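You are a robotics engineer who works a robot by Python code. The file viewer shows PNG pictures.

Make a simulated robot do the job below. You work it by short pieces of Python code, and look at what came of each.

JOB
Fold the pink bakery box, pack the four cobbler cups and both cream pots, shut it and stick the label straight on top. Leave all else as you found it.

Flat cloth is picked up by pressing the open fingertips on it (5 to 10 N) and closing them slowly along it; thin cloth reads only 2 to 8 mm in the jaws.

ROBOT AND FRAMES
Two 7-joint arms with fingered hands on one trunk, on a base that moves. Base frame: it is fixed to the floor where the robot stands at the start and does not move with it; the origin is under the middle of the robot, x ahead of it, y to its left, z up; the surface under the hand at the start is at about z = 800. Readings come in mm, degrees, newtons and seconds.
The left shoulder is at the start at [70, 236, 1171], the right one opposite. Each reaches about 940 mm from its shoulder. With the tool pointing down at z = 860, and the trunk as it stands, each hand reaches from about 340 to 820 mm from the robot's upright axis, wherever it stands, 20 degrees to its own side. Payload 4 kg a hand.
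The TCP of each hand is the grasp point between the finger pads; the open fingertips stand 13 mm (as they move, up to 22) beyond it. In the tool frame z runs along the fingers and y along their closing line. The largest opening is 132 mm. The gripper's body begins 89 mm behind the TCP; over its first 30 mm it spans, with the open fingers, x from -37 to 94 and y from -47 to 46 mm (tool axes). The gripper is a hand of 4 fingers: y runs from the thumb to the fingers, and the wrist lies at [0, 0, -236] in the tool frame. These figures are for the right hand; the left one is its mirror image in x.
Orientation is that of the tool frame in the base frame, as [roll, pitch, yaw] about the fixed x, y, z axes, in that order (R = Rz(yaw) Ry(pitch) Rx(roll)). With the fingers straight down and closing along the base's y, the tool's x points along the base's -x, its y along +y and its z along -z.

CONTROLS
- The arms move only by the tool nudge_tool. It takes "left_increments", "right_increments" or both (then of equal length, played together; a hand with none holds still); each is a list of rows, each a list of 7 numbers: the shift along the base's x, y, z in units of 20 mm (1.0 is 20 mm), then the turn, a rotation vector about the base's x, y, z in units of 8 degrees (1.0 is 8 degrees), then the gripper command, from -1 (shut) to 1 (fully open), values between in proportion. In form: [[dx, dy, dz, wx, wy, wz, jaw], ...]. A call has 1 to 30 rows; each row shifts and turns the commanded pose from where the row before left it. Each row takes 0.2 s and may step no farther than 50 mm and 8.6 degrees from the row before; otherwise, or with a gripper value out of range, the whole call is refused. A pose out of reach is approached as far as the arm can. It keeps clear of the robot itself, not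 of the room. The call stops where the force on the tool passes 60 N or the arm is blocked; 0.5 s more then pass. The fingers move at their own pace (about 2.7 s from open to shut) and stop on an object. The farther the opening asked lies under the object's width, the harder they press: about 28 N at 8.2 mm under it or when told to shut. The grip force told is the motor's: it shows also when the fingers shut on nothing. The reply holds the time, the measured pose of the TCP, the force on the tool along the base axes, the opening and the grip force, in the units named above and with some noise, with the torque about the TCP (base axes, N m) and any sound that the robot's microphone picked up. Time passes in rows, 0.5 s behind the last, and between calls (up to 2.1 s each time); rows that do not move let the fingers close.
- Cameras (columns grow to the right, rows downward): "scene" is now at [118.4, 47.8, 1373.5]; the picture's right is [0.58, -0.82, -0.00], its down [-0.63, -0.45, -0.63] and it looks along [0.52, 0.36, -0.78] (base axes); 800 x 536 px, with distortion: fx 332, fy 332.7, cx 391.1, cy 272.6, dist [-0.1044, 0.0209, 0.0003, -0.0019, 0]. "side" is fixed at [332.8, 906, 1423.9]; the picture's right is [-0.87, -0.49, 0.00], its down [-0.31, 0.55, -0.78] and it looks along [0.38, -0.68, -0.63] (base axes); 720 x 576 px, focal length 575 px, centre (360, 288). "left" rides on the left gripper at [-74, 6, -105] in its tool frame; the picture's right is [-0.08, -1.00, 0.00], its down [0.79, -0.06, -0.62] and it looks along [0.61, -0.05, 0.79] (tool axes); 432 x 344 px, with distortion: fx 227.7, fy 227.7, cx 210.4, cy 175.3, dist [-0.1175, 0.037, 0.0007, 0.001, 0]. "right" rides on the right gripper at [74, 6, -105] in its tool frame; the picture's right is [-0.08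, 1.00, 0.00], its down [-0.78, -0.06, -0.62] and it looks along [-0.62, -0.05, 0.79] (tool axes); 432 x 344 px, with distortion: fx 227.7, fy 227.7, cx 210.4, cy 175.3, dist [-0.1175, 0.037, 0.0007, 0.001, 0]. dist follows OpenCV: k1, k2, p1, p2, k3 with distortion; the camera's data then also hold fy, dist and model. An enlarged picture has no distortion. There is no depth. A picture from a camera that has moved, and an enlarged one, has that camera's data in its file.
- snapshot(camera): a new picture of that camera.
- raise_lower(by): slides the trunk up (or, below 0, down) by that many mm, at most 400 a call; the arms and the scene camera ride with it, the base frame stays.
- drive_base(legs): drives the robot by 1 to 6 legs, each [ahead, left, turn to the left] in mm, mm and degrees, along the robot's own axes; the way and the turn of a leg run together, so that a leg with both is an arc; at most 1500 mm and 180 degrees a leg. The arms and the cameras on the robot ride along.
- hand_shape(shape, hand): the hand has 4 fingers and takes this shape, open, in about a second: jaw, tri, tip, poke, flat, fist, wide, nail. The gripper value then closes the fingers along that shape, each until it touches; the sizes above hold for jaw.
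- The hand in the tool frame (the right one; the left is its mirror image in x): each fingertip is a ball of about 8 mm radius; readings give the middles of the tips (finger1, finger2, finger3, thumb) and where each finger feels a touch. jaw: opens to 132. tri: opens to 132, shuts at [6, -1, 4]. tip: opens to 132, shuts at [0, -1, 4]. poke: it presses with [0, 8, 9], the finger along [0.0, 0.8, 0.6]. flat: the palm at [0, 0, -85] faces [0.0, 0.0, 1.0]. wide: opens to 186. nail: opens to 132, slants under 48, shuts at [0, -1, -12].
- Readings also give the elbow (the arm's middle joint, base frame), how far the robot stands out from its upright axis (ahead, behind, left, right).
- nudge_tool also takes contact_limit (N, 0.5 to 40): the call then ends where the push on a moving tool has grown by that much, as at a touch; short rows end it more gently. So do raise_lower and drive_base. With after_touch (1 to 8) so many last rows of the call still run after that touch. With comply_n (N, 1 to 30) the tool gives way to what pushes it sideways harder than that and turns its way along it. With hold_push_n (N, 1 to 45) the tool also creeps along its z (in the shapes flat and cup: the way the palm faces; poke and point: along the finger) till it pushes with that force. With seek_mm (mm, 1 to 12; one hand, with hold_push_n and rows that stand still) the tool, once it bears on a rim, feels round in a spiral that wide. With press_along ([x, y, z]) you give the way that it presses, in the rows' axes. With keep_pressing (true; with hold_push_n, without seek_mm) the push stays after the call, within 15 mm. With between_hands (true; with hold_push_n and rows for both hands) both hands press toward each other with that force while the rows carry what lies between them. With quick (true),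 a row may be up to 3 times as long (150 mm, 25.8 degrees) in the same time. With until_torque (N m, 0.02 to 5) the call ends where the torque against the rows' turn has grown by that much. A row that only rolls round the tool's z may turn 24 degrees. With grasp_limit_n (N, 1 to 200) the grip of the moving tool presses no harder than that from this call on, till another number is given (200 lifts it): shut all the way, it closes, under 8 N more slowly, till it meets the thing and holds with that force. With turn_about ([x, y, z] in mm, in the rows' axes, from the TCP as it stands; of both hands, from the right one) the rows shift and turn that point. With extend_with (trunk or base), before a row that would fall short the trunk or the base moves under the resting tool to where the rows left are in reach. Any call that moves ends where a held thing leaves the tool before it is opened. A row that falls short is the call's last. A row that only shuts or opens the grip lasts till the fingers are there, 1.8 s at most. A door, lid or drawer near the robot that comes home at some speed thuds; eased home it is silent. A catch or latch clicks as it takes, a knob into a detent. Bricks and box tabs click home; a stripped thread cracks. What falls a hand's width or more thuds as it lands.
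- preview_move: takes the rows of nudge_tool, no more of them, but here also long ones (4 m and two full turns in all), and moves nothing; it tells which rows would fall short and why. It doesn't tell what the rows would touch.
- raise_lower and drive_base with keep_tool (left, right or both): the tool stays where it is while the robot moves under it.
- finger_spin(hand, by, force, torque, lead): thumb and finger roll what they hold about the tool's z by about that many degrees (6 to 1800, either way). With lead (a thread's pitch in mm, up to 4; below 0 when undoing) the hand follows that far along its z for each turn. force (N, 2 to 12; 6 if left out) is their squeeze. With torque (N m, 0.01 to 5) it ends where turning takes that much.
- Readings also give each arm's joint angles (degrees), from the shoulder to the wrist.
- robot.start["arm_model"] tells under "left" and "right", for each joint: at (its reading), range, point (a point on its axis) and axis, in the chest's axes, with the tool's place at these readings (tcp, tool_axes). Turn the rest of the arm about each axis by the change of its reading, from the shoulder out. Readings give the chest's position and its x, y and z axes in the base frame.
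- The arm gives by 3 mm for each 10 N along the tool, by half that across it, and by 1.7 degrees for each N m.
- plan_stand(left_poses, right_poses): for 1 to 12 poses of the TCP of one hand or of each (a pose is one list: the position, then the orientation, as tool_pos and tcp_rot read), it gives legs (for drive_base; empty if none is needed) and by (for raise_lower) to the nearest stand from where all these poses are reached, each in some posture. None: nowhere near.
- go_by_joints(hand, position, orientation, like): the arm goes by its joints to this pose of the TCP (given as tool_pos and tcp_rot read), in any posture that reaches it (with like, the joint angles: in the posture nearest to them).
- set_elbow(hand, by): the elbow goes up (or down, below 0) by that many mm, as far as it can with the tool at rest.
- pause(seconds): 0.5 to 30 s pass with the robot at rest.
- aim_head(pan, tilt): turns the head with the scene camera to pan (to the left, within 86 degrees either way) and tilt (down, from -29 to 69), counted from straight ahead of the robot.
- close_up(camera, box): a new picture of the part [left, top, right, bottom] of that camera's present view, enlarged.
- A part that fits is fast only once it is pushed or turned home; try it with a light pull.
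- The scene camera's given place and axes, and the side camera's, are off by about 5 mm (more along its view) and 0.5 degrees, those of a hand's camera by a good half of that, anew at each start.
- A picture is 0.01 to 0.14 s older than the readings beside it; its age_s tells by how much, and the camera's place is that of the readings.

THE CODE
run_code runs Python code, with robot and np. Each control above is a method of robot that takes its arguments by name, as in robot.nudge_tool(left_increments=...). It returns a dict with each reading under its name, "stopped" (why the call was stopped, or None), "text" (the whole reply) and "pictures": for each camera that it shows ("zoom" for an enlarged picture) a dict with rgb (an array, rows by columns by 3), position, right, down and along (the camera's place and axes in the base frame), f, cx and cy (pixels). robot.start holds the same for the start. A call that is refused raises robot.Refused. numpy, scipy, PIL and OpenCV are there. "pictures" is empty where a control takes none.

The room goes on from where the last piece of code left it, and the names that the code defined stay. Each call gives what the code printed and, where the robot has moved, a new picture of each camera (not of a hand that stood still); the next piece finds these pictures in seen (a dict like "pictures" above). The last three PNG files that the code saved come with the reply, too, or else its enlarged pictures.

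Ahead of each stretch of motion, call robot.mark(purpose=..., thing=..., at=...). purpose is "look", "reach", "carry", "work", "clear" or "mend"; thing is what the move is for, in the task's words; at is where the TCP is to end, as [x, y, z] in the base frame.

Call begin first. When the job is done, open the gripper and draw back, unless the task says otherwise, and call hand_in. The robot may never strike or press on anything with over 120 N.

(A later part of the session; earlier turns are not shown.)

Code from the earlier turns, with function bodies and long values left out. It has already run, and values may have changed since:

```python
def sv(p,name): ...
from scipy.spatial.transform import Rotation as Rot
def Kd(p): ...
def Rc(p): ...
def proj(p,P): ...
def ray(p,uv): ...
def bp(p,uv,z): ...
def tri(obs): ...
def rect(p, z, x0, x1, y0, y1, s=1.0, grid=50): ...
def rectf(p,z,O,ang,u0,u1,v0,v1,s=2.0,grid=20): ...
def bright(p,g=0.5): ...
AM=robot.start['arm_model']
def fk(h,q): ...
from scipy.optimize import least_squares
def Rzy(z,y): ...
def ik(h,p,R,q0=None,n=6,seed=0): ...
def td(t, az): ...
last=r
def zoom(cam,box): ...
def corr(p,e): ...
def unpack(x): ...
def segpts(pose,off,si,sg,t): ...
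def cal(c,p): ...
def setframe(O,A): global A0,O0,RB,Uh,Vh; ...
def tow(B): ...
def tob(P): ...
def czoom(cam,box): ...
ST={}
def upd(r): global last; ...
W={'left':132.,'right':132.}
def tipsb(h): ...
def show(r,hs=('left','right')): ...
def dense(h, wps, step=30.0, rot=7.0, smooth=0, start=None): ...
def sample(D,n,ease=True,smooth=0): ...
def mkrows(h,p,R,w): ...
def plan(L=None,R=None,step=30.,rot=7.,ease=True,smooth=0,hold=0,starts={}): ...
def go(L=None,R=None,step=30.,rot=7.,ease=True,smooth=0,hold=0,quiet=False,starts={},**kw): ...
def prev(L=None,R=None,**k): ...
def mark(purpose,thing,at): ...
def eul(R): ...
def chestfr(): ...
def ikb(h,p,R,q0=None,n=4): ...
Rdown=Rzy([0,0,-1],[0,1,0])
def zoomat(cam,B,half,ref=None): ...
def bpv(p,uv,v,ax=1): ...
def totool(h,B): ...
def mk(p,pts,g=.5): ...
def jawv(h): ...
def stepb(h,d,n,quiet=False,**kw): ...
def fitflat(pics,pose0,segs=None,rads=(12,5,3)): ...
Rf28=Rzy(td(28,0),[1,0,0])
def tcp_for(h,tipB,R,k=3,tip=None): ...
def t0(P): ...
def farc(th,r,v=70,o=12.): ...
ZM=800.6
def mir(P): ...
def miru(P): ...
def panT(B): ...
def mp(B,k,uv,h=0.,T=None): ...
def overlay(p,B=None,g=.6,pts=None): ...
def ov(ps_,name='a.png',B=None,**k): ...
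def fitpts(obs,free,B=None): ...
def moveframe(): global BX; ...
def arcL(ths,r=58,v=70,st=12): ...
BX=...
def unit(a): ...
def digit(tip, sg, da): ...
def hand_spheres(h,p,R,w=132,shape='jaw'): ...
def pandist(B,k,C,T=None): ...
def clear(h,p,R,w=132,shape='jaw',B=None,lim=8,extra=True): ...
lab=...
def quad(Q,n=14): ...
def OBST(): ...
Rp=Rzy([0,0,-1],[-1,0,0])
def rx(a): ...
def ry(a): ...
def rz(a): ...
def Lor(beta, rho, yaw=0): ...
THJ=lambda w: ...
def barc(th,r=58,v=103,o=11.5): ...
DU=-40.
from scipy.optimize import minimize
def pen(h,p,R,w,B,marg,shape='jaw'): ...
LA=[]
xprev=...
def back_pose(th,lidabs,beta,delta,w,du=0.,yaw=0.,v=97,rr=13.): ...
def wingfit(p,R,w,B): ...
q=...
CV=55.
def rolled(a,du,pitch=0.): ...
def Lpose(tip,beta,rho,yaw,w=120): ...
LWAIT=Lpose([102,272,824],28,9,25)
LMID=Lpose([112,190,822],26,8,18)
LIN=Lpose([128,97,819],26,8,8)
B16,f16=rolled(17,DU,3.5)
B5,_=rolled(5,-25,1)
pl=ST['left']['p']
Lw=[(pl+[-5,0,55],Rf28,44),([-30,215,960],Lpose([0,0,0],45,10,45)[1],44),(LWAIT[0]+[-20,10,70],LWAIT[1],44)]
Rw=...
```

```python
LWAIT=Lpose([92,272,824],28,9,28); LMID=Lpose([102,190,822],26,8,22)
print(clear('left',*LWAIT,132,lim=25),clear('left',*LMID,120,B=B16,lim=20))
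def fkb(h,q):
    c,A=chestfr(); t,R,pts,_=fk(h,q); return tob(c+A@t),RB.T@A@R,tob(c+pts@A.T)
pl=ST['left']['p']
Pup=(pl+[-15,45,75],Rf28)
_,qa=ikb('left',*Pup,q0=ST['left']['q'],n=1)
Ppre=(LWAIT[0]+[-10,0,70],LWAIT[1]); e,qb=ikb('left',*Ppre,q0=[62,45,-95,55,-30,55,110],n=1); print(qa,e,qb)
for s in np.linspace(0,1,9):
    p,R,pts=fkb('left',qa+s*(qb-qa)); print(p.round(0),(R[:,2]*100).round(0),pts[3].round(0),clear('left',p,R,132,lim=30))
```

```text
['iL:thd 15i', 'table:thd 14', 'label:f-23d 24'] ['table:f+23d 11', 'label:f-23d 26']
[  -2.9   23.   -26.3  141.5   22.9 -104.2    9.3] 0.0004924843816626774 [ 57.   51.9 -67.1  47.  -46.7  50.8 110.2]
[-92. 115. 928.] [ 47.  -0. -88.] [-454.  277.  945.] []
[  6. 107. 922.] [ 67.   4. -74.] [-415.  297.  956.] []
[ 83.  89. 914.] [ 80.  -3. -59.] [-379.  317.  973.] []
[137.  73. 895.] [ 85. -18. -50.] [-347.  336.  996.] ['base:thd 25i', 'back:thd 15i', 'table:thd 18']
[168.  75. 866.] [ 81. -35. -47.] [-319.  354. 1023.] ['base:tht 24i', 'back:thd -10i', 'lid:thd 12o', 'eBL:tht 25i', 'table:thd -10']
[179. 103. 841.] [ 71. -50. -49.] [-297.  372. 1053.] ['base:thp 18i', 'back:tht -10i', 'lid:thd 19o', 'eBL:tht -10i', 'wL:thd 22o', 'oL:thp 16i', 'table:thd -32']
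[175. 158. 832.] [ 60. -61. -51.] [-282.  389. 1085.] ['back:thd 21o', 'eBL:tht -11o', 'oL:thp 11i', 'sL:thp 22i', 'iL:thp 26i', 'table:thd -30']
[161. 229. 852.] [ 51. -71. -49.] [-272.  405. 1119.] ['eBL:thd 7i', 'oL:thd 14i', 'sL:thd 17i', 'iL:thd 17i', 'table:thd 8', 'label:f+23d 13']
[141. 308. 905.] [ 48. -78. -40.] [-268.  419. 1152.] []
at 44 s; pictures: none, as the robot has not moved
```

```python
pre=(LWAIT[0]+[-10,0,70],LWAIT[1],44)
var={'A':[(pl+[-5,10,55],Rf28,44),([-60,230,950],Rzy(td(30,-35),[1,-.3,0]),44),pre],
'B':[(pl+[0,10,55],Rzy(td(35,0),[1,0,0]),44),([10,220,935],Rzy(td(55,-20),[1,0,1]),44),pre],
'C':[(pl+[-5,10,55],Rf28,44),([-20,280,935],Rzy(td(45,-10),[1,0,0]),44),pre],
'D':[(pl+[-5,10,55],Rf28,44),([-40,150,930],Rzy(td(35,-50),[1,-.3,0]),44),([60,240,925],Rzy(td(55,-60),[1,.2,0]),44),pre],
'E':[(pl+[-5,10,55],Rf28,44),pre]}
for k,v in var.items():
    out,_=plan(L=v,step=35,rot=7); print(k,len(out['left_increments']),robot.preview_move(**out)['text'].split('\n')[0])
```

```text
A 16 left hand would fall short: row 6, 7, 8, 9, 10, 11, 12, 13, 14, 15, 16 (row 6: joint 6 at its end (1 is at the shoulder); short by 11.0 mm and 1.0 degrees; another posture of the arm reaches the last pose; with extend_with the robot looks for a place from which the rows are in reach)
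B 16 left hand would fall short: row 5, 6, 7, 12, 13, 14, 15, 16 (row 5: the arm would meet the robot's body; short by 24.0 mm and 3.0 degrees; another posture of the arm reaches the last pose; with extend_with the robot looks for a place from which the rows are in reach)
C 17 every row is in reach
D 16 left hand would fall short: row 6, 7, 8, 9, 10, 11, 12, 13, 14, 15, 16 (row 6: the arm would meet the robot's body; short by 18.0 mm and 6.0 degrees; another posture of the arm reaches the last pose; with extend_with the robot looks for a place from which the rows are in reach)
E 12 left hand would fall short: row 7, 8, 9, 10, 11, 12 (row 7: the arm would meet the robot's body; short by 23.0 mm and 5.0 degrees; another posture of the arm reaches the last pose; with extend_with the robot looks for a place from which the rows are in reach)
at 44 s; pictures: scene, side
```

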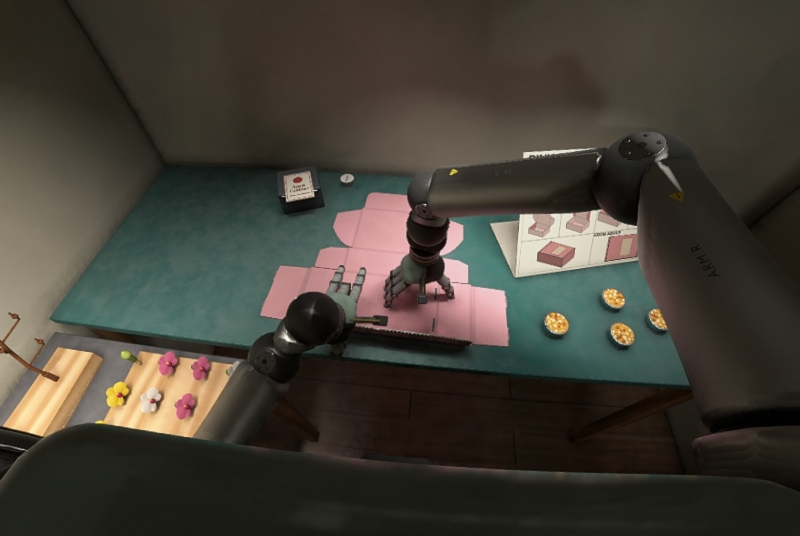

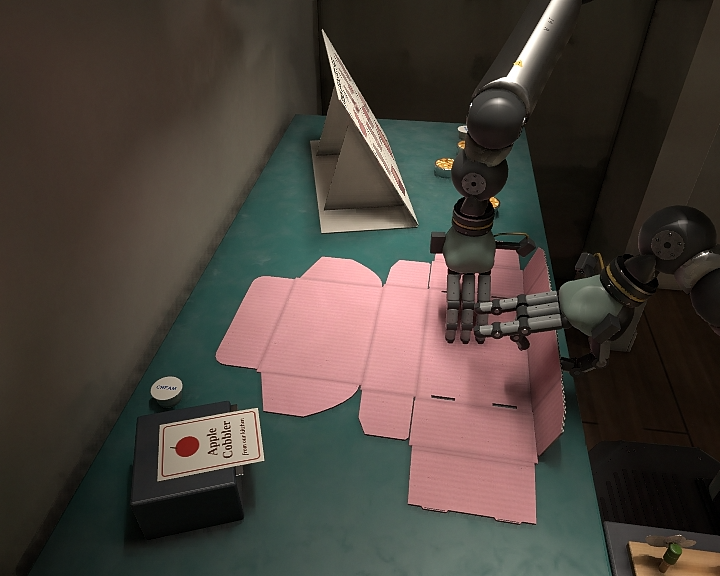

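```python
pre=(LWAIT[0]+[-10,0,85],LWAIT[1],44)
Lw=[(pl+[-5,10,55],Rf28,44),([-20,280,935],Rzy(td(45,-10),[1,0,0]),44),pre]
pr=ST['right']['p']
Rw=[(pr+[0,0,25],ST['right']['R'],132,8),(pr+[0,5,75],rz(18)@Rdown,120),([-30,-25,922],rz(55)@Rdown,90),([-95,CV,930],Rp,56)]
def chk(h,wps,shape='jaw',B=None,lim=12,n=20):
    p,R,w=sample(dense(h,wps),n)
    for i in range(n+1):
        c=clear(h,p[i],R[i].as_matrix(),w[i],shape,B,lim)
        if c: print(h,i,p[i].round(0),c)
chk('left',Lw,'nail'); chk('right',Rw)
out,_=plan(L=Lw,R=Rw,step=35,rot=7,smooth=1); t=robot.preview_move(**out)['text']; print(t)
if t.startswith('every row'):
    mark('reach','front wall and back wall of the box',[-95,CV,930])
    go(L=Lw,R=Rw,step=35,rot=7,smooth=1)
    r=robot.hand_shape(shape='jaw',hand='left'); W['left']=132.; show(r,['left'])
```

```text
left 0 [-77.  70. 853.] ['front:thd 4o']
left 1 [-79.  73. 867.] ['front:thd 1o']
left 2 [-81.  77. 893.] ['front:thd 6o']
right 0 [ 27. -75. 814.] ['base:f+23d -0i', 'oR:thd -2i', 'table:thd 1']
right 1 [ 27. -75. 817.] ['base:f+23d 3i', 'oR:thd 2i', 'table:thd 4']
right 2 [ 27. -75. 824.] ['base:f+23d 9i', 'oR:thd 8i', 'table:thd 11']
every row is in reach
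left fingertips at the last pose, as now bent (base frame): [[585.0, 678.0, 958.0], [533.0, 635.0, 927.0], [575.0, 695.0, 916.0], [491.0, 589.0, 919.0]]
right fingertips at the last pose, as now bent (base frame): [[321.0, 239.0, 916.0], [313.0, 260.0, 915.0], [305.0, 282.0, 916.0], [454.0, 312.0, 919.0]]
left: p[143.2 308.3 917.3] z[ 48. -78. -40.] y[87. 47. 14.] F[-0.9  0.5 -0.1] T[19. -7. 20.] w42.9 gf0.1 q[  57.   -1.   76.   60.   14. -113.  -42.]
    tips [[228.4, 354.1, 956.8], [164.4, 330.6, 926.3], [223.9, 373.9, 914.8], [108.1, 303.7, 918.9]]
right: p[-96.4  53.5 921.9] z[   1.   -1. -100.] y[-100.   -1.   -1.] F[-0.  -0.1  1.1] T[-16. -15. -20.] w53.6 gf0.1 q[ 111.  -12. -119.   94.  -56.   18.   19.]
    tips [[-131.8, 29.5, 916.3], [-133.3, 53.6, 917.5], [-131.1, 76.0, 916.5], [-62.0, 53.5, 918.0]]
  t 49.0 stopped: None ["left joints allow a turn about the tool's z of: [180.0, -270.0]", "right joints allow a turn about the tool's z of: [160.0, -90.0]"]
left: p[141.6 308.8 917.8] z[ 48. -78. -40.] y[87. 47. 13.] F[-0.4  0.1 -0.1] T[-11. -60.  20.] w130.6 gf0.0 q[  57.   -1.   76.   60.   14. -113.  -42.]
    tips [[210.5, 330.5, 946.6], [206.6, 337.5, 924.7], [207.0, 349.8, 905.2], [80.8, 271.1, 906.0]]
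  t 49.9 stopped: None []
at 50 s; pictures: scene, right, left, side
```

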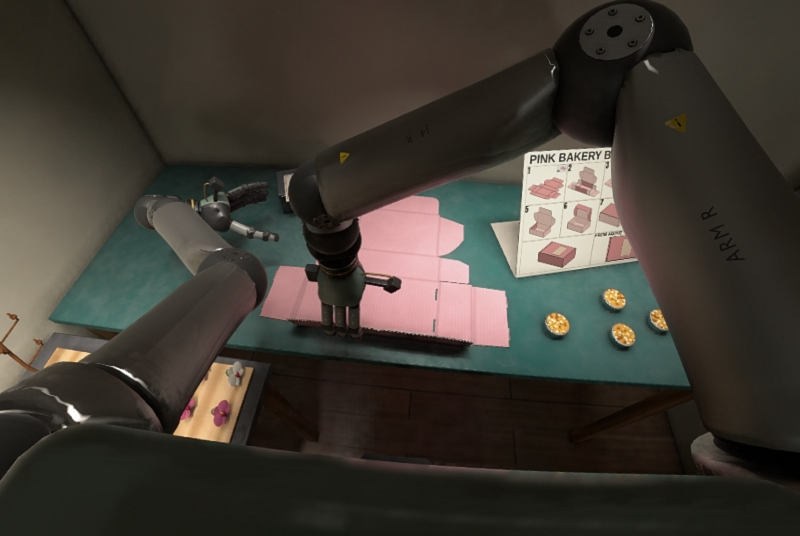

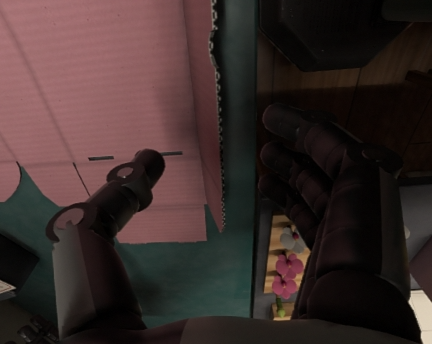

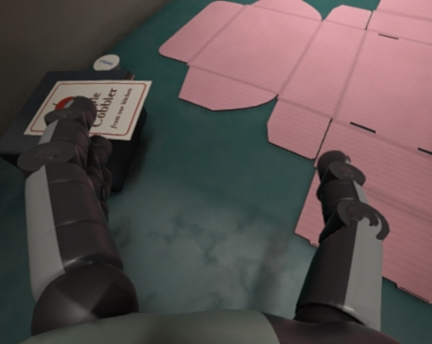

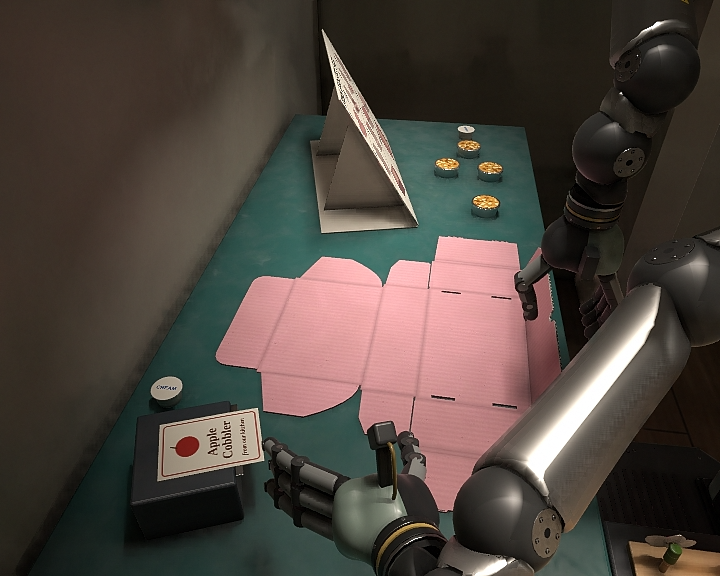

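```python
print(tob(last['left_elbow']),last['chest position'])
def swivel(h,p,R,dz=0,q0=None,n=24):
    c,A=chestfr(); c=c+[0,0,dz]; pc=A.T@(tow(p)-c); Rc_=A.T@RB@R; rg=np.array(AM[h]['range']); out=[]
    for sgn in (1,-1):
        q=np.array(q0,float)
        for i in range(n):
            t3=q0[2]+sgn*i*12
            def f(y):
                qq=np.r_[y[:2],t3,y[2:]]; t,Rr,_,_=fk(h,qq); return np.r_[t-pc,200*Rot.from_matrix(Rr@Rc_.T).as_rotvec()]
            s=least_squares(f,np.r_[q[:2],q[3:]],max_nfev=40); q=np.r_[s.x[:2],t3,s.x[2:]]
            if abs(t3)>150: break
            ok=((q>=rg[:,0])&(q<=rg[:,1])).all(); out.append((t3,q.round(0),round(np.linalg.norm(s.fun),1),ok,tob(c+A@fk(h,q)[2][3]).round(0)))
    for o in sorted(out,key=lambda o:o[0]): print(*o[1:])
swivel('left',ST['left']['p'],ST['left']['R'],0,ST['left']['q'])
```

```text
[-161.8  195.1 1089.4] [37.9, 18.7, 1269.8]
[  61.   37. -140.    8.   82. -312. -135.] 0.0 False [-225.  358. 1108.]
[  58.   35. -128.    4.   82. -302. -136.] 0.0 False [-224.  344. 1094.]
[  56.   32. -116.   -1.   80. -291. -137.] 0.0 False [-218.  327. 1084.]
[  55.   28. -104.   -6.   77. -280. -140.] 0.0 False [-208.  305. 1078.]
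[  55.   22.  -92.  -15.   70. -267. -149.] 0.0 False [-191.  272. 1079.]
[  57.   16.  -80.  -27.   65. -256. -157.] 15.3 False [-171.  234. 1088.]
[  58.   19.  -68.  -20.   94. -244. -130.] 30.7 False [-169.  255. 1102.]
[  58.   23.  -56.   -6.  109. -228. -114.] 30.2 False [-175.  282. 1111.]
[  57.   24.  -44.    0.  110. -216. -113.] 27.7 False [-177.  292. 1114.]
[  57.   24.  -32.    5.  110. -203. -113.] 25.6 False [-179.  297. 1116.]
[  57.   24.  -20.    8.  109. -191. -114.] 23.9 False [-180.  299. 1117.]
[  56.   23.   -8.   12.  107. -179. -115.] 22.3 False [-180.  300. 1117.]
[  56.   22.    4.   15.  105. -167. -115.] 20.8 False [-179.  299. 1117.]
[  56.   20.   16.   19.  103. -154. -114.] 19.1 False [-178.  296. 1116.]
[  57.   18.   28.   23.   99. -141. -112.] 16.8 False [-177.  291. 1114.]
[  57.   15.   40.   29.   91. -129. -106.] 12.6 False [-173.  281. 1113.]
[  59.   13.   52.   33.   78. -118.  -96.] 4.1 False [-168.  270. 1113.]
[  56.    4.   64.   51.   45. -114.  -66.] 0.0 True [-168.  223. 1088.]
[  57.   -0.   76.   58.   14. -113.  -42.] 0.0 True [-164.  200. 1088.]
[  57.   -0.   76.   58.   14. -113.  -42.] 0.0 True [-164.  200. 1088.]
[  60.   -0.   88.   58.  -15. -113.  -20.] 0.0 True [-158.  199. 1096.]
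[  62.    3.  100.   51.  -46. -114.    4.] 0.0 True [-158.  222. 1104.]
[  62.   12.  112.   34.  -78. -119.   33.] 4.8 False [-175.  271. 1103.]
[  64.   15.  124.   29.  -91. -130.   44.] 13.1 False [-175.  282. 1109.]
[  65.   17.  136.   23.  -99. -143.   49.] 17.1 False [-178.  291. 1113.]
[  66.   19.  148.   19. -103. -155.   51.] 19.4 False [-179.  297. 1115.]
at 50 s; pictures: none, as the robot has not moved
```

```python
qa=ST['left']['q'].copy(); rs=np.random.RandomState(1)
CR,rR,_=hand_spheres('right',ST['right']['p'],ST['right']['R'],56)
LABP=tob(quad(lab,6)); DISP=np.vstack([LABP,LABP+[30,-25,-3],LABP+[50,25,-3]])
def pathcost(qb,verbose=False):
    prevp=None; Ln=0; mn=1e9; zmin=1e9
    for s in np.linspace(0,1,11):
        p,R,pts=fkb('left',qa+s*(qb-qa)); C,r,nm=hand_spheres('left',p,R,132)
        d=min((C[:,2]-r-800).min()-15,(np.linalg.norm(C[:,None]-DISP[None],axis=2)-r[:,None]).min(),(np.linalg.norm(C[:,None]-CR[None],axis=2)-r[:,None]-rR).min()-20,(470-C[:,0]-r).min())
        if s>0: mn=min(mn,d); Ln+=np.linalg.norm(p-prevp)
        prevp=p; zmin=min(zmin,p[2])
        if verbose: print(p.round(0),(R[:,2]*100).round(0),pts[3].round(0),round(d))
    return mn,Ln,zmin
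res_=[]
for i in range(260):
    p=pre[0]+[rs.uniform(-220,0),rs.uniform(-60,120),rs.uniform(0,160)]
    R=Lpose([0,0,0],rs.uniform(0,60),rs.uniform(-10,70),rs.uniform(10,70))[1]
    c,A=chestfr(); t3=rs.uniform(-70,-10)
    pc=A.T@(tow(p)-c); Rc_=A.T@RB@R
    def f(y):
        t,Rr,_,_=fk('left',np.r_[y[:2],t3,y[2:]]); return np.r_[t-pc,200*Rot.from_matrix(Rr@Rc_.T).as_rotvec()]
    s=least_squares(f,[40,45,70,-40,30,70],max_nfev=25); qb=np.r_[s.x[:2],t3,s.x[2:]]; rg=np.array(AM['left']['range'])
    if s.cost>1 or not((qb>rg[:,0]+5)&(qb<rg[:,1]-5)).all(): continue
    mn,Ln,zm=pathcost(qb); res_.append((mn,Ln+np.linalg.norm(p-pre[0]),zm,p,R,qb))
good=sorted([r for r in res_ if r[0]>30],key=lambda r:r[1]); print(len(res_),len(good),max(r[0] for r in res_))
for g_ in good[:5]: print(round(g_[0]),round(g_[1]),round(g_[2]),g_[3].round(0),(g_[4][:,2]*100).round(0),(g_[4][:,1]*100).round(0),g_[5].round(0))
if good: pathcost(good[0][5],True)
```

```text
177 142 125.23772748062959
70 876 912 [120. 273. 943.] [ 49. -62. -61.] [87. 34. 35.] [ 35.  48. -14.  73. -75.   2.  96.]
61 1009 909 [ 127.  359. 1078.] [ 49. -72.  49.] [48. 69. 54.] [ 49.  45. -40.  30. -49.  92.  76.]
83 1014 920 [ 86. 358. 985.] [ 50. -41. -76.] [54. 83. -9.] [ 37.  60. -16.  83. -78.  -3. 149.]
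37 1026 877 [126. 373. 931.] [ 96. -29.   4.] [27. 91. 32.] [  4.  55. -27.  81.  15.  24. 128.]
98 1048 920 [ 88. 378. 949.] [ 42. -29. -86.] [47. 88. -7.] [ 49.  62. -36.  79. -75.  -4. 154.]
[140. 308. 920.] [ 48. -78. -40.] [-163.  196. 1087.] 57
[152. 402. 912.] [ 55. -52. -65.] [-172.  224. 1082.] 70
[167. 490. 936.] [ 61. -22. -76.] [-182.  250. 1078.] 82
[186. 555. 984.] [ 68.   5. -74.] [-194.  274. 1075.] 115
[ 212.  584. 1042.] [ 76.  21. -62.] [-207.  298. 1073.] 161
[ 239.  574. 1093.] [ 84.  25. -47.] [-222.  320. 1073.] 184
[ 262.  528. 1118.] [ 92.  16. -37.] [-237.  341. 1074.] 168
[ 269.  461. 1110.] [ 94.  -2. -34.] [-254.  361. 1076.] 161
[ 251.  386. 1070.] [ 88. -24. -40.] [-271.  380. 1080.] 136
[ 201.  320. 1008.] [ 73. -46. -51.] [-289.  397. 1085.] 108
[120. 273. 943.] [ 49. -62. -61.] [-307.  414. 1092.] 82
at 50 s; pictures: none, as the robot has not moved
```

```python
def longrows(h,wps,start=None):
    p0,R0=(ST[h]['p'],ST[h]['R']) if start is None else start
    P=np.array([p0]+[w[0] for w in wps],float); Rr=Rot.from_matrix(np.array([R0]+[w[1] for w in wps]))
    return mkrows(h,P,Rr,np.full(len(P),W[h]))
up=np.array([0,0,85.])
arc=[(LWAIT[0]+up,LWAIT[1]),(LMID[0]+up,LMID[1]),(LIN[0]+up,LIN[1])]+[(back_pose(th,la,be,de,120,DU)[0]+up+[0,30,0],back_pose(th,la,be,de,120,DU)[1]) for th,la,be,de in [(40,38,26,14),(60,59,24,14),(80,80,20,15)]]
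for name,det in {'none':[],
 'a':[([70,270,940],Lpose([0,0,0],35,0,70)[1]),([80,270,940],Lpose([0,0,0],60,0,40)[1])],
 'b':[([90,250,930],Lpose([0,0,0],25,10,65)[1]),([100,260,930],Lpose([0,0,0],50,0,30)[1])],
 'c':[([110,280,930],Lpose([0,0,0],10,10,65)[1])],
 'd':[([110,280,950],Lpose([0,0,0],0,10,65)[1]),([120,290,940],Lpose([0,0,0],0,10,30)[1])],
 'e':[([100,290,930],Lpose([0,0,0],50,9,40)[1])],
 'f':[([100,290,930],Lpose([0,0,0],60,9,28)[1])],
 'g':[([100,280,940],Lpose([0,0,0],20,10,60)[1]),([110,280,950],Lpose([0,0,0],-10,10,55)[1]),([120,290,940],Lpose([0,0,0],0,10,28)[1])],
 }.items():
    print(name,robot.preview_move(left_increments=longrows('left',det+arc))['text'].split('\n')[0][:260])
```

```text
none left hand would fall short: row 5, 6 (row 5: joint 5, 6 at its end (1 is at the shoulder); short by 40.0 mm and 14.0 degrees; another posture of the arm reaches the last pose; with extend_with the robot looks for a place from which the rows are in reach)
a left hand would fall short: row 1, 2, 5, 7, 8 (row 1: the arm would meet the other arm; short by 49.0 mm and 26.0 degrees; another posture of the arm reaches the last pose; with extend_with the robot looks for a place from which the rows are in reach)
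b left hand would fall short: row 1, 2, 3, 5, 7, 8 (row 1: the arm would meet the other arm; short by 39.0 mm and 18.0 degrees; another posture of the arm reaches the last pose; with extend_with the robot looks for a place from which the rows are in reach)
c left hand would fall short: row 1, 2, 6, 7 (row 1: the arm would meet the other arm; short by 18.0 mm and 16.0 degrees; another posture of the arm reaches the last pose; with extend_with the robot looks for a place from which the rows are in reach)
d left hand would fall short: row 1, 2, 3, 5, 7, 8 (row 1: the arm would meet the other arm; short by 26.0 mm and 23.0 degrees; another posture of the arm reaches the last pose; with extend_with the robot looks for a place from which the rows are in reach)
e left hand would fall short: row 5, 6, 7 (row 5: the arm would meet the other arm; short by 41.0 mm and 15.0 degrees; another posture of the arm reaches the last pose; with extend_with the robot looks for a place from which the rows are in reach)
f left hand would fall short: row 5, 6, 7 (row 5: the arm would meet the other arm; short by 42.0 mm and 15.0 degrees; another posture of the arm reaches the last pose; with extend_with the robot looks for a place from which the rows are in reach)
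g left hand would fall short: row 1, 2, 3, 4, 6, 8, 9 (row 1: the arm would meet the other arm; short by 22.0 mm and 13.0 degrees; another posture of the arm reaches the last pose; with extend_with the robot looks for a place from which the rows are in reach)
at 50 s; pictures: scene, side
```

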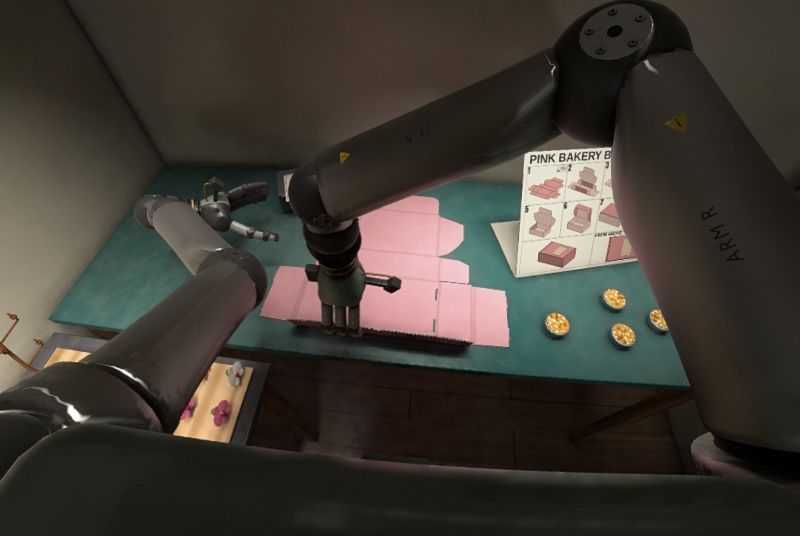

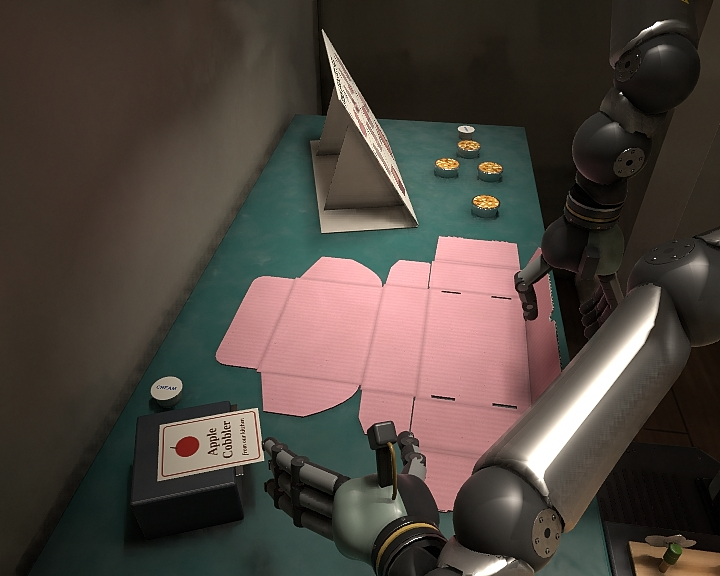

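```python
wr=ST['left']['p']-236*ST['left']['R'][:,2]; print(wr)
def aw(dw,beta,rho,yaw):
    R=Lpose([0,0,0],beta,rho,yaw)[1]; return (wr+dw+236*R[:,2],R)
cands={
 'a':[aw([-40,20,50],35,0,60),aw([-40,20,90],65,0,40)],
 'b':[aw([-60,30,40],25,10,70),aw([-60,20,80],55,0,40)],
 'c':[aw([-40,20,20],10,10,65)],
 'd':[aw([-40,20,0],0,10,65),aw([-20,0,0],0,10,30)],
 'e':[aw([-20,20,90],60,9,40)],
 'f':[aw([0,20,110],75,0,28)],
 'g':[aw([-40,20,0],15,10,65),aw([-40,20,-30],-20,10,55),aw([-10,0,-20],-10,10,28)],
 'h':[aw([-80,60,20],20,10,80),aw([-80,40,-40],-25,10,60),aw([-20,0,-20],-10,10,28)],
 'i':[aw([40,20,20],20,10,50),aw([60,0,0],-5,10,45),aw([20,0,0],0,10,28)],
 'j':[aw([-100,40,60],45,0,70),aw([-100,20,110],80,0,40)],
 }
for name,det in cands.items():
    print(name,[d[0].round(0).tolist() for d in det],robot.preview_move(left_increments=longrows('left',det+arc))['text'].split('\n')[0][:170])
```

```text
[  27.9  492.9 1011.9]
a [[155.0, 416.0, 927.0], [52.0, 437.0, 888.0]] left hand would fall short: row 7, 8 (row 7: joint 5, 6 at its end (1 is at the shoulder); short by 41.0 mm and 14.0 degrees; another posture of the arm reaches the last 
b [[183.0, 450.0, 989.0], [55.0, 409.0, 899.0]] left hand would fall short: row 7, 8 (row 7: joint 6 at its end (1 is at the shoulder); short by 59.0 mm and 21.0 degrees; another posture of the arm reaches the last pos
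c [[202.0, 415.0, 1028.0]] left hand would fall short: row 6, 7 (row 6: joint 5, 6 at its end (1 is at the shoulder); short by 40.0 mm and 14.0 degrees; another posture of the arm reaches the last 
d [[198.0, 413.0, 1049.0], [124.0, 289.0, 1032.0]] left hand would fall short: row 2, 3, 7, 8 (row 2: joint 6 at its end (1 is at the shoulder); short by 86.0 mm and 21.0 degrees; another posture of the arm reaches the la
e [[115.0, 423.0, 912.0]] left hand would fall short: row 6, 7 (row 6: joint 5, 6 at its end (1 is at the shoulder); short by 40.0 mm and 14.0 degrees; another posture of the arm reaches the last 
f [[57.0, 459.0, 894.0]] left hand would fall short: row 6, 7 (row 6: joint 5, 6 at its end (1 is at the shoulder); short by 40.0 mm and 14.0 degrees; another posture of the arm reaches the last 
g [[202.0, 417.0, 988.0], [153.0, 386.0, 1093.0], [118.0, 288.0, 1051.0]] left hand would fall short: row 2, 3, 4, 8, 9 (row 2: joint 6 at its end (1 is at the shoulder); short by 33.0 mm and 10.0 degrees; another posture of the arm reaches the
h [[177.0, 514.0, 990.0], [113.0, 426.0, 1102.0], [108.0, 288.0, 1051.0]] left hand would fall short: row 2, 3, 4, 8, 9 (row 2: joint 6 at its end (1 is at the shoulder); short by 52.0 mm and 16.0 degrees; another posture of the arm reaches the
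i [[249.0, 370.0, 982.0], [248.0, 327.0, 1061.0], [157.0, 285.0, 1031.0]] left hand would fall short: row 8, 9 (row 8: joint 5, 6 at its end (1 is at the shoulder); short by 40.0 mm and 14.0 degrees; another posture of the arm reaches the last 
j [[85.0, 476.0, 905.0], [-46.0, 482.0, 890.0]] left hand would fall short: row 2, 3, 5, 7, 8 (row 2: joint 6 at its end (1 is at the shoulder); short by 30.0 mm and 11.0 degrees; another posture of the arm reaches the
at 50 s; pictures: scene, side
```

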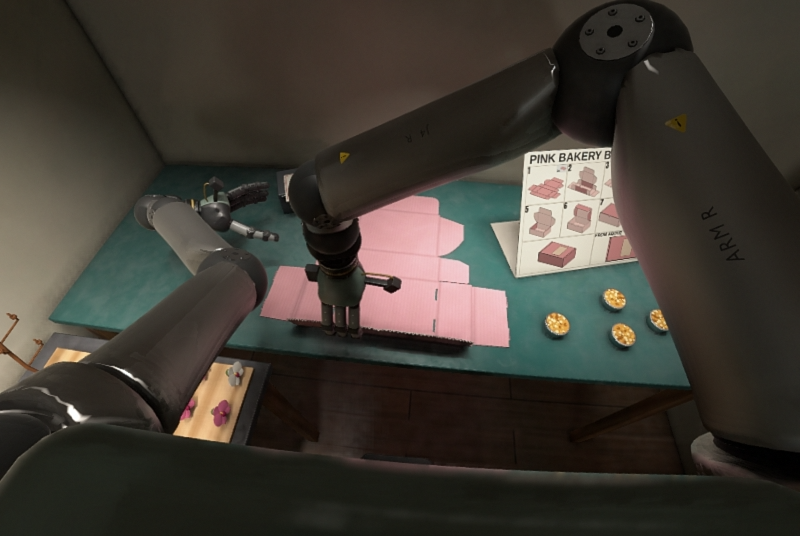

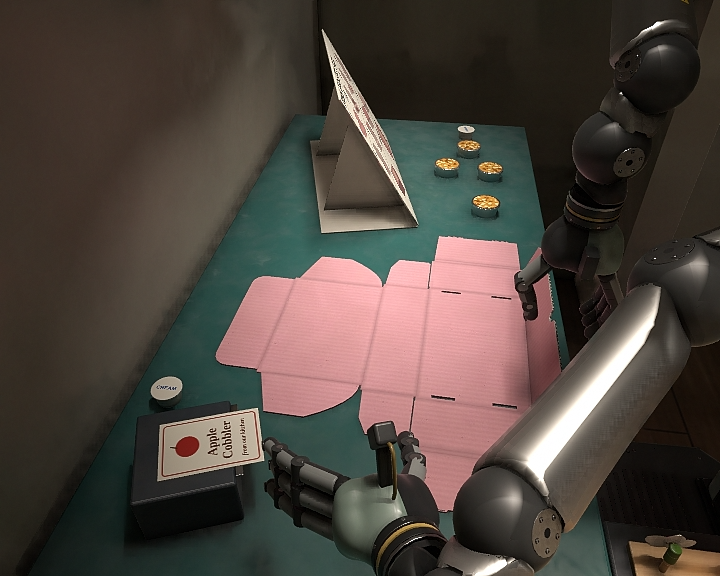

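```python
for nm_,P_ in [('x',aw([-30,15,60],38,5,55)),('y',aw([-10,10,70],45,5,50))]:
    print(nm_,P_[0],clear('left',*P_,132,lim=30)); swivel('left',*P_,0,[55,8,60,60,-20,-75,0],n=13)
```

```text
x [162.3 401.3 940.5] []
[ 67.  68. -84.  70. -22.  27. 153.] 0.0 True [-328.  473. 1210.]
[ 59.  67. -72.  69. -29.  25. 148.] 0.0 True [-330.  471. 1196.]
[ 53.  66. -60.  68. -35.  23. 143.] 0.0 True [-331.  467. 1181.]
[ 47.  63. -48.  67. -42.  20. 138.] 0.0 True [-331.  462. 1164.]
[ 42.  60. -36.  65. -49.  16. 132.] 0.0 True [-328.  453. 1145.]
[ 38.  56. -24.  63. -57.  11. 125.] 0.0 True [-323.  442. 1125.]
[ 36.  50. -12.  60. -64.   4. 118.] 0.0 True [-314.  426. 1105.]
[ 36.  45.   0.  57. -71.  -5. 111.] 0.0 True [-302.  408. 1088.]
[ 36.  39.  12.  54. -77. -16. 105.] 0.0 True [-287.  388. 1075.]
[ 38.  34.  24.  51. -82. -28.  99.] 0.0 True [-271.  368. 1066.]
[ 41.  29.  36.  48. -85. -40.  94.] 0.0 False [-254.  348. 1063.]
[ 44.  24.  48.  47. -88. -53.  89.] 0.0 False [-238.  330. 1064.]
[ 48.  20.  60.  45. -90. -65.  84.] 0.0 False [-221.  313. 1068.]
[ 48.  20.  60.  45. -90. -65.  84.] 0.0 False [-221.  313. 1068.]
[ 52.  17.  72.  45. -90. -78.  77.] 0.0 False [-205.  296. 1076.]
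[ 56.  12.  84.  48. -86. -91.  68.] 0.0 False [-186.  274. 1086.]
[  61.    7.   96.   56.  -78. -102.   52.] 9.5 True [-165.  243. 1102.]
[  65.   16.  108.   36. -116. -119.   87.] 17.2 False [-174.  296. 1125.]
[  67.   20.  120.   27. -121. -133.   88.] 14.6 False [-179.  313. 1132.]
[  69.   22.  132.   22. -122. -145.   84.] 13.1 False [-181.  319. 1136.]
[  70.   23.  144.   18. -123. -157.   80.] 12.7 False [-181.  322. 1138.]
y [159.7 395.7 926.8] []
[ 70.  64. -84.  65. -35.  27. 145.] 0.0 True [-303.  462. 1213.]
[ 64.  63. -72.  64. -42.  24. 139.] 0.0 True [-304.  459. 1197.]
[ 58.  61. -60.  62. -49.  21. 134.] 0.0 True [-303.  454. 1181.]
[ 53.  58. -48.  59. -55.  17. 128.] 0.0 True [-300.  447. 1165.]
[ 49.  55. -36.  57. -62.  11. 122.] 0.0 True [-295.  438. 1148.]
[ 46.  51. -24.  54. -68.   4. 116.] 0.0 True [-289.  426. 1131.]
[ 44.  47. -12.  51. -74.  -5. 110.] 0.0 True [-280.  412. 1116.]
[ 43.  42.   0.  48. -78. -15. 104.] 0.0 True [-270.  397. 1103.]
[ 44.  37.  12.  45. -82. -26.  99.] 0.0 True [-259.  381. 1094.]
[ 45.  33.  24.  43. -85. -38.  94.] 0.0 False [-247.  365. 1088.]
[ 46.  29.  36.  41. -87. -50.  90.] 0.0 False [-235.  349. 1084.]
[ 49.  25.  48.  40. -88. -63.  85.] 0.0 False [-223.  333. 1083.]
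[ 51.  21.  60.  41. -88. -76.  79.] 0.0 False [-210.  315. 1084.]
[ 51.  21.  60.  41. -88. -76.  79.] 0.0 False [-210.  315. 1084.]
[ 54.  16.  72.  43. -85. -88.  70.] 0.0 False [-195.  293. 1086.]
[  58.    7.   84.   55.  -69. -100.   49.] 5.3 True [-173.  245. 1090.]
[  63.   12.   96.   45. -100. -112.   74.] 20.6 False [-169.  273. 1113.]
[  66.   18.  108.   29. -118. -129.   88.] 19.9 False [-176.  305. 1131.]
[  68.   20.  120.   23. -120. -142.   86.] 18.5 False [-177.  313. 1136.]
[  69.   21.  132.   19. -121. -154.   83.] 18.0 False [-178.  317. 1139.]
[  70.   22.  144.   16. -122. -167.   79.] 18.4 False [-178.  318. 1141.]
at 50 s; pictures: none, as the robot has not moved
```

```python
rg=np.array(AM['left']['range'])
def loopinfo(qb):
    Ps=np.array([fkb('left',qa+s*(qb-qa))[0] for s in np.linspace(0,1,9)])
    a,b=Ps[0],Ps[-1]; t=np.clip((Ps-a)@(b-a)/((b-a)@(b-a)),0,1); dev=np.linalg.norm(Ps-(a+t[:,None]*(b-a)),axis=1).max()
    return Ps,dev,np.linalg.norm(np.diff(Ps,axis=0),axis=1).sum()
def cost(qb):
    Ps,dev,Ln=loopinfo(qb); p,R,_=fkb('left',qb); mn,_,zm=pathcost(qb)
    ang=np.degrees(np.linalg.norm(Rot.from_matrix(R@pre[1].T).as_rotvec()))
    return Ln+np.linalg.norm(p-pre[0])+3*ang+10*max(0,dev-165)+20*max(0,45-mn)+10*max(0,960-p[2])+30*max(0,qb[2]+25)+30*max(0,10-qb[5])+30*np.maximum(0,np.maximum(rg[:,0]+6-qb,qb-rg[:,1]+6)).sum()
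best=None
for q0 in ([45,48,-30,60,-70,15,90],[55,35,-30,50,-60,20,60]):
    s=minimize(cost,q0,method='Nelder-Mead',options=dict(maxfev=700,xatol=.5,fatol=1,initial_simplex=np.vstack([q0,np.array(q0)+12*np.eye(7)])))
    print(s.fun,s.x.round(0),loopinfo(s.x)[1:])
    if best is None or s.fun<best.fun: best=s
qb=best.x; pathcost(qb,True); pb_,Rb_,_=fkb('left',qb); print(pb_,Rb_.round(2).tolist())
```

```text
715.3825605510322 [ 69.  36. -25.   8. -68.  10. 114.] (np.float64(138.77738142739437), np.float64(449.6722181131297))
714.7707410663816 [ 67.  36. -35.   8. -68.  33.  83.] (np.float64(164.94189181952828), np.float64(532.2260079296618))
[140. 308. 920.] [ 48. -78. -40.] [-163.  196. 1087.] 57
[193. 358. 924.] [ 52. -57. -63.] [-160.  217. 1099.] 80
[247. 402. 948.] [ 60. -33. -73.] [-158.  237. 1110.] 75
[298. 429. 984.] [ 70. -14. -71.] [-158.  255. 1122.] 90
[ 342.  433. 1021.] [ 80.  -3. -61.] [-159.  272. 1133.] 70
[ 371.  416. 1046.] [ 87.  -3. -49.] [-161.  288. 1143.] 49
[ 381.  388. 1052.] [ 91. -12. -39.] [-164.  303. 1153.] 45
[ 370.  360. 1040.] [ 91. -26. -33.] [-169.  318. 1162.] 56
[ 338.  344. 1017.] [ 86. -40. -30.] [-175.  332. 1169.] 81
[290. 344. 992.] [ 80. -52. -29.] [-182.  347. 1176.] 74
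[234. 363. 977.] [ 75. -60. -27.] [-191.  361. 1182.] 91
[233.7 362.9 977.1] [[-0.08, 0.66, 0.75], [0.31, 0.73, -0.6], [-0.95, 0.19, -0.27]]
at 50 s; pictures: none, as the robot has not moved
```

```python
def cost2(qb):
    umax=max(fkb('left',qa+s*(qb-qa))[0][0] for s in (.4,.5,.6,.7))
    return cost(qb)+30*max(0,28-qb[3])+20*max(0,umax-335)
s=minimize(cost2,[62,42,-27,30,-68,15,100],method='Nelder-Mead',options=dict(maxfev=900,xatol=.5,fatol=1,initial_simplex=np.vstack([[62,42,-27,30,-68,15,100],np.array([62,42,-27,30,-68,15,100])+10*np.eye(7)])))
qb=s.x; print(s.fun,qb.round(0),loopinfo(qb)[1:]); pathcost(qb,True); pb_,Rb_,_=fkb('left',qb); print(pb_,(Rb_*100).round(0).tolist())
```

```text
766.1978060666911 [ 58.  44. -25.  28. -64.  12. 103.] (np.float64(164.93121267032768), np.float64(533.4052756686717))
[140. 308. 920.] [ 48. -78. -40.] [-163.  196. 1087.] 57
[176. 373. 921.] [ 52. -57. -63.] [-164.  221. 1094.] 81
[214. 436. 942.] [ 59. -32. -74.] [-166.  245. 1101.] 92
[252. 483. 977.] [ 66. -10. -74.] [-170.  268. 1108.] 116
[ 287.  509. 1017.] [ 75.   5. -66.] [-175.  289. 1116.] 126
[ 315.  511. 1049.] [ 83.  10. -55.] [-181.  309. 1123.] 105
[ 333.  494. 1063.] [ 89.   6. -46.] [-189.  328. 1131.] 93
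[ 335.  469. 1057.] [ 91.  -5. -41.] [-198.  347. 1138.] 92
[ 318.  443. 1032.] [ 89. -19. -41.] [-208.  364. 1144.] 105
[281. 426. 996.] [ 84. -34. -43.] [-220.  381. 1151.] 102
[226. 420. 960.] [ 75. -47. -47.] [-233.  397. 1157.] 98
[226.1 419.9 960.4] [[-36.0, 56.0, 75.0], [31.0, 83.0, -47.0], [-88.0, 6.0, -47.0]]
at 50 s; pictures: none, as the robot has not moved
```

```python
mark('reach','back wall of the box (elbow out first)',pb_)
r=robot.go_by_joints(hand='left',position=tow(pb_).tolist(),orientation=eul(Rb_),like=[float(a) for a in qb]); show(r,['left'])
print(robot.preview_move(left_increments=longrows('left',[(pre[0],pre[1])]+arc))['text'])
```

```text
left: p[228.9 421.5 958.3] z[ 75. -47. -47.] y[55. 83.  6.] F[-0.3  0.   0.2] T[-19.   7. -30.] w132.0 gf0.1 q[ 57.  44. -23.  29. -64.  11. 103.]
    tips [[282.5, 472.6, 981.4], [273.6, 481.1, 960.3], [266.1, 486.6, 939.6], [189.6, 357.0, 951.6]]
  t 54.0 stopped: None []
every row is in reach
left fingertips at the last pose, as now bent (base frame): [[556.0, 414.0, 1114.0], [572.0, 429.0, 1105.0], [588.0, 442.0, 1096.0], [511.0, 408.0, 969.0]]
at 54 s; pictures: scene, left, side
```

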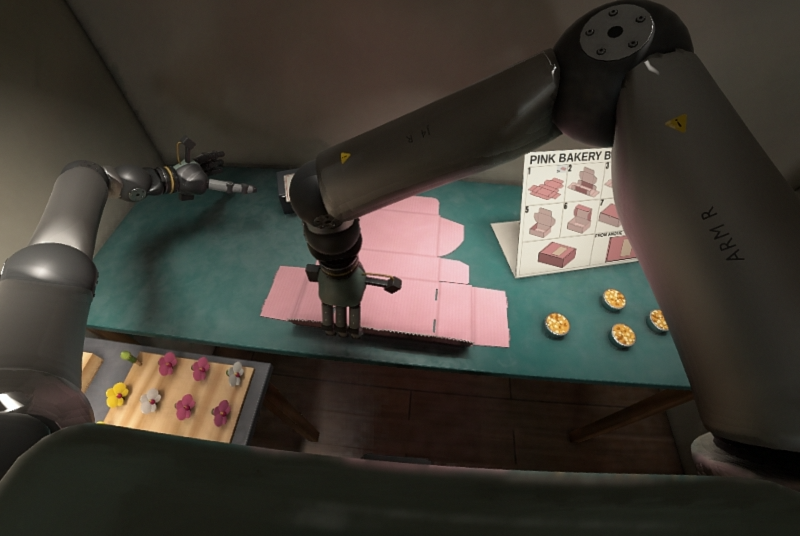

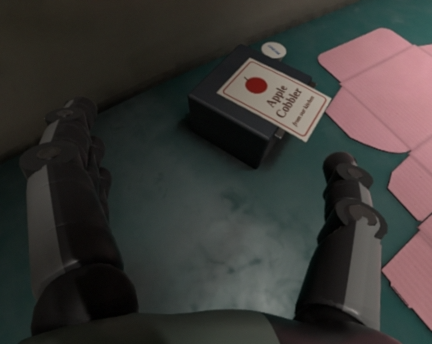

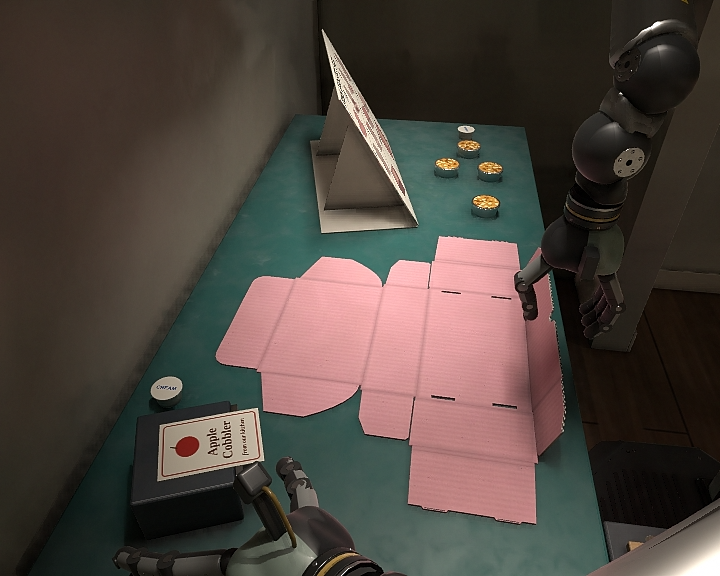

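```python
mark('reach','front wall of the box',[-96,CV,850])
r=robot.raise_lower(by=-70); show(r)
Rp19=Rzy(td(19,0),[-1,0,0]); PP=np.array([-95,CV,847.])
B16,f16=rolled(17,DU,3.5)
Lw=[([160,375,858],Lpose([0,0,0],28,9,42)[1],120),(*LWAIT,120)]
chk('left',Lw,lim=10)
out,_=plan(L=Lw+[(*LWAIT,120)],R=[(PP,Rp19,20),(f16(PP),rx(17)@Rp19,0)]); print(robot.preview_move(**out)['text'])
```

```text
left: p[228.7 422.1 889.3] z[ 75. -47. -46.] y[56. 83.  7.] F[-0.  -0.4  0.4] T[-6. 13. 10.] w132.0 gf0.1 q[ 58.  44. -24.  29. -64.  12. 103.]
    tips [[282.4, 473.1, 912.5], [273.5, 481.7, 891.4], [266.1, 487.1, 870.6], [189.3, 357.6, 882.5]]
right: p[-95.9  53.4 851.5] z[   1.   -1. -100.] y[-100.   -1.   -1.] F[-1.  -0.2  0. ] T[29. 22. 10.] w56.0 gf0.0 q[ 111.  -12. -119.   94.  -56.   18.   19.]
    tips [[-131.4, 29.5, 845.9], [-132.0, 53.3, 845.9], [-131.8, 76.8, 846.0], [-57.6, 54.1, 849.1]]
  t 55.4 stopped: None []
left 19 [152. 312. 837.] ['label:f-23d 28']
left 20 [151. 308. 835.] ['label:f-23d 25']
every row is in reach
left fingertips at the last pose, as now bent (base frame): [[587.0, 648.0, 865.0], [582.0, 657.0, 845.0], [577.0, 665.0, 823.0], [481.0, 548.0, 824.0]]
right fingertips at the last pose, as now bent (base frame): [[331.0, 220.0, 923.0], [324.0, 241.0, 930.0], [316.0, 261.0, 936.0], [391.0, 257.0, 955.0]]
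at 55 s; pictures: scene, right, left, side
```

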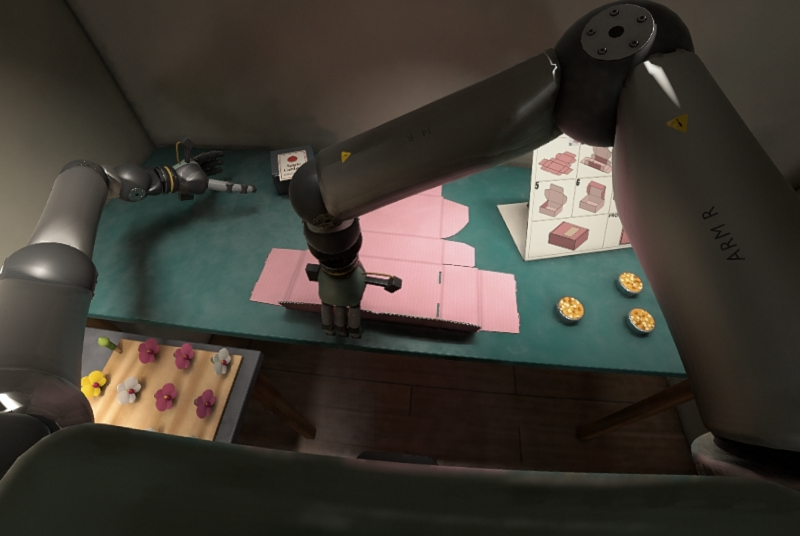

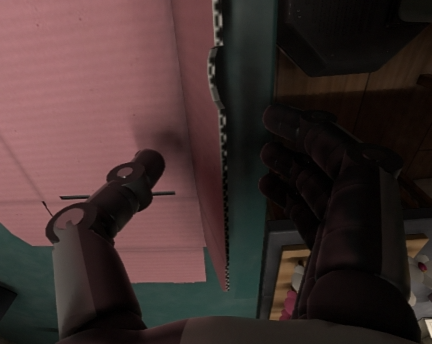

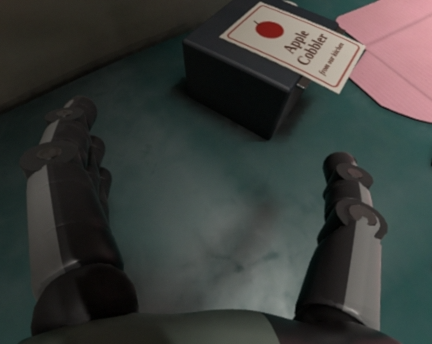

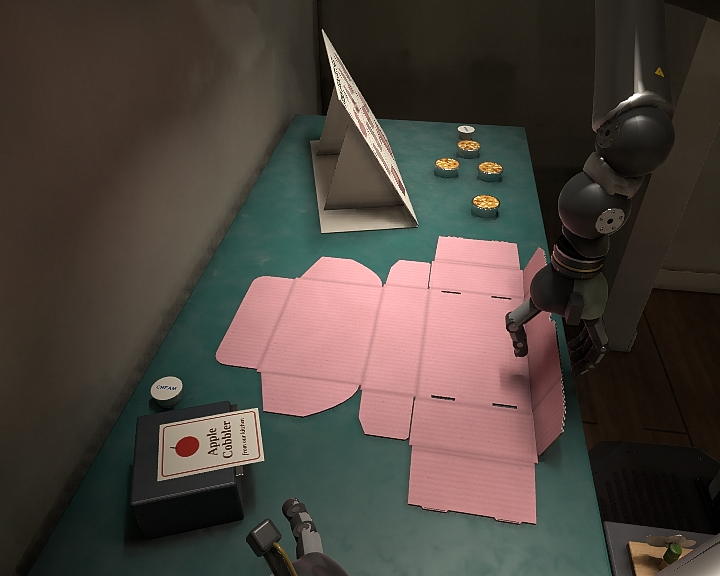

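```python
mark('reach','front wall of the box',PP)
go(L=Lw,R=[(PP,Rp19,22),(PP,Rp19,0)],step=25,rot=5,smooth=1,hold=2,grasp_limit_n=20)
Rw=[]
for s in (.15,.3,.5,.75,1):
    _,f_=rolled(17*s,DU*min(1,1.8*s)); Rw.append((f_(PP),rx(17*s)@Rp19,0))
mark('work','pink bakery box: tilt it to get under the back wall',Rw[-1][0])
go(R=Rw,step=14,rot=3,smooth=1)
zs=czoom('side',[160,170,640,560]); zl=cal('left',robot.snapshot(camera='left')['pictures']['left']); zb=czoom('scene',[150,120,560,400])
ov([zb,zs],B=B16)
```

```text
left: p[149.4 307.5 835.1] z[ 48. -78. -40.] y[87. 47. 13.] F[ 1.  -0.7 -0.7] T[-20. -57.   0.] w119.2 gf0.0 q[ 57.  44. -51.  33. -69.  42.  90.]
    tips [[212.3, 325.8, 861.6], [211.2, 336.4, 841.9], [209.9, 344.5, 821.5], [90.6, 272.4, 825.1]]
right: p[-95.7  54.6 846.4] z[ 32.  -0. -95.] y[-95.  -0. -32.] F[-1.  -0.4  0.2] T[-15.  16.  60.] w1.2 gf19.5 q[ 111.  -17. -116.  103.  -64.   -4.   31.]
    tips [[-99.9, 31.8, 840.9], [-99.8, 54.1, 840.2], [-98.9, 78.4, 840.1], [-85.9, 55.4, 846.9]]
  t 57.9 stopped: None ['left_mean force: [-0.23, -0.02, 0.2]', 'right_mean force: [-0.44, 0.06, 0.07]', 'right_touch: [[22.7, 0.0, 4.4], [0.1, -0.1, 4.4], [-22.8, 0.0, 5.3], [0.1, -2.3, 3.1]]', "left joints allow a turn about the tool's z of: [360.0, -90.0]", "right joints allow a turn about the tool's z of: [140.0, -60.0]"]
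right: p[-136.2   26.9  947. ] z[ 33.  28. -90.] y[-95.  10. -31.] F[-0.3  0.   0.2] T[-110.   18.   60.] w1.2 gf19.9 q[ 118.    3. -104.  129.  -62.  -12.   42.]
    tips [[-140.6, 6.8, 934.9], [-140.3, 28.3, 941.0], [-139.1, 51.5, 948.1], [-126.3, 27.5, 947.7]]
  t 60.3 stopped: None ['right_touch: [[22.9, -0.4, 4.2], [-0.1, 0.0, 3.9], [-22.8, -0.3, 5.3], [-0.4, -3.3, 2.5]]', "right joints allow a turn about the tool's z of: [130.0, -220.0]"]
at 60 s; pictures: scene, right, left, side, a.png
```

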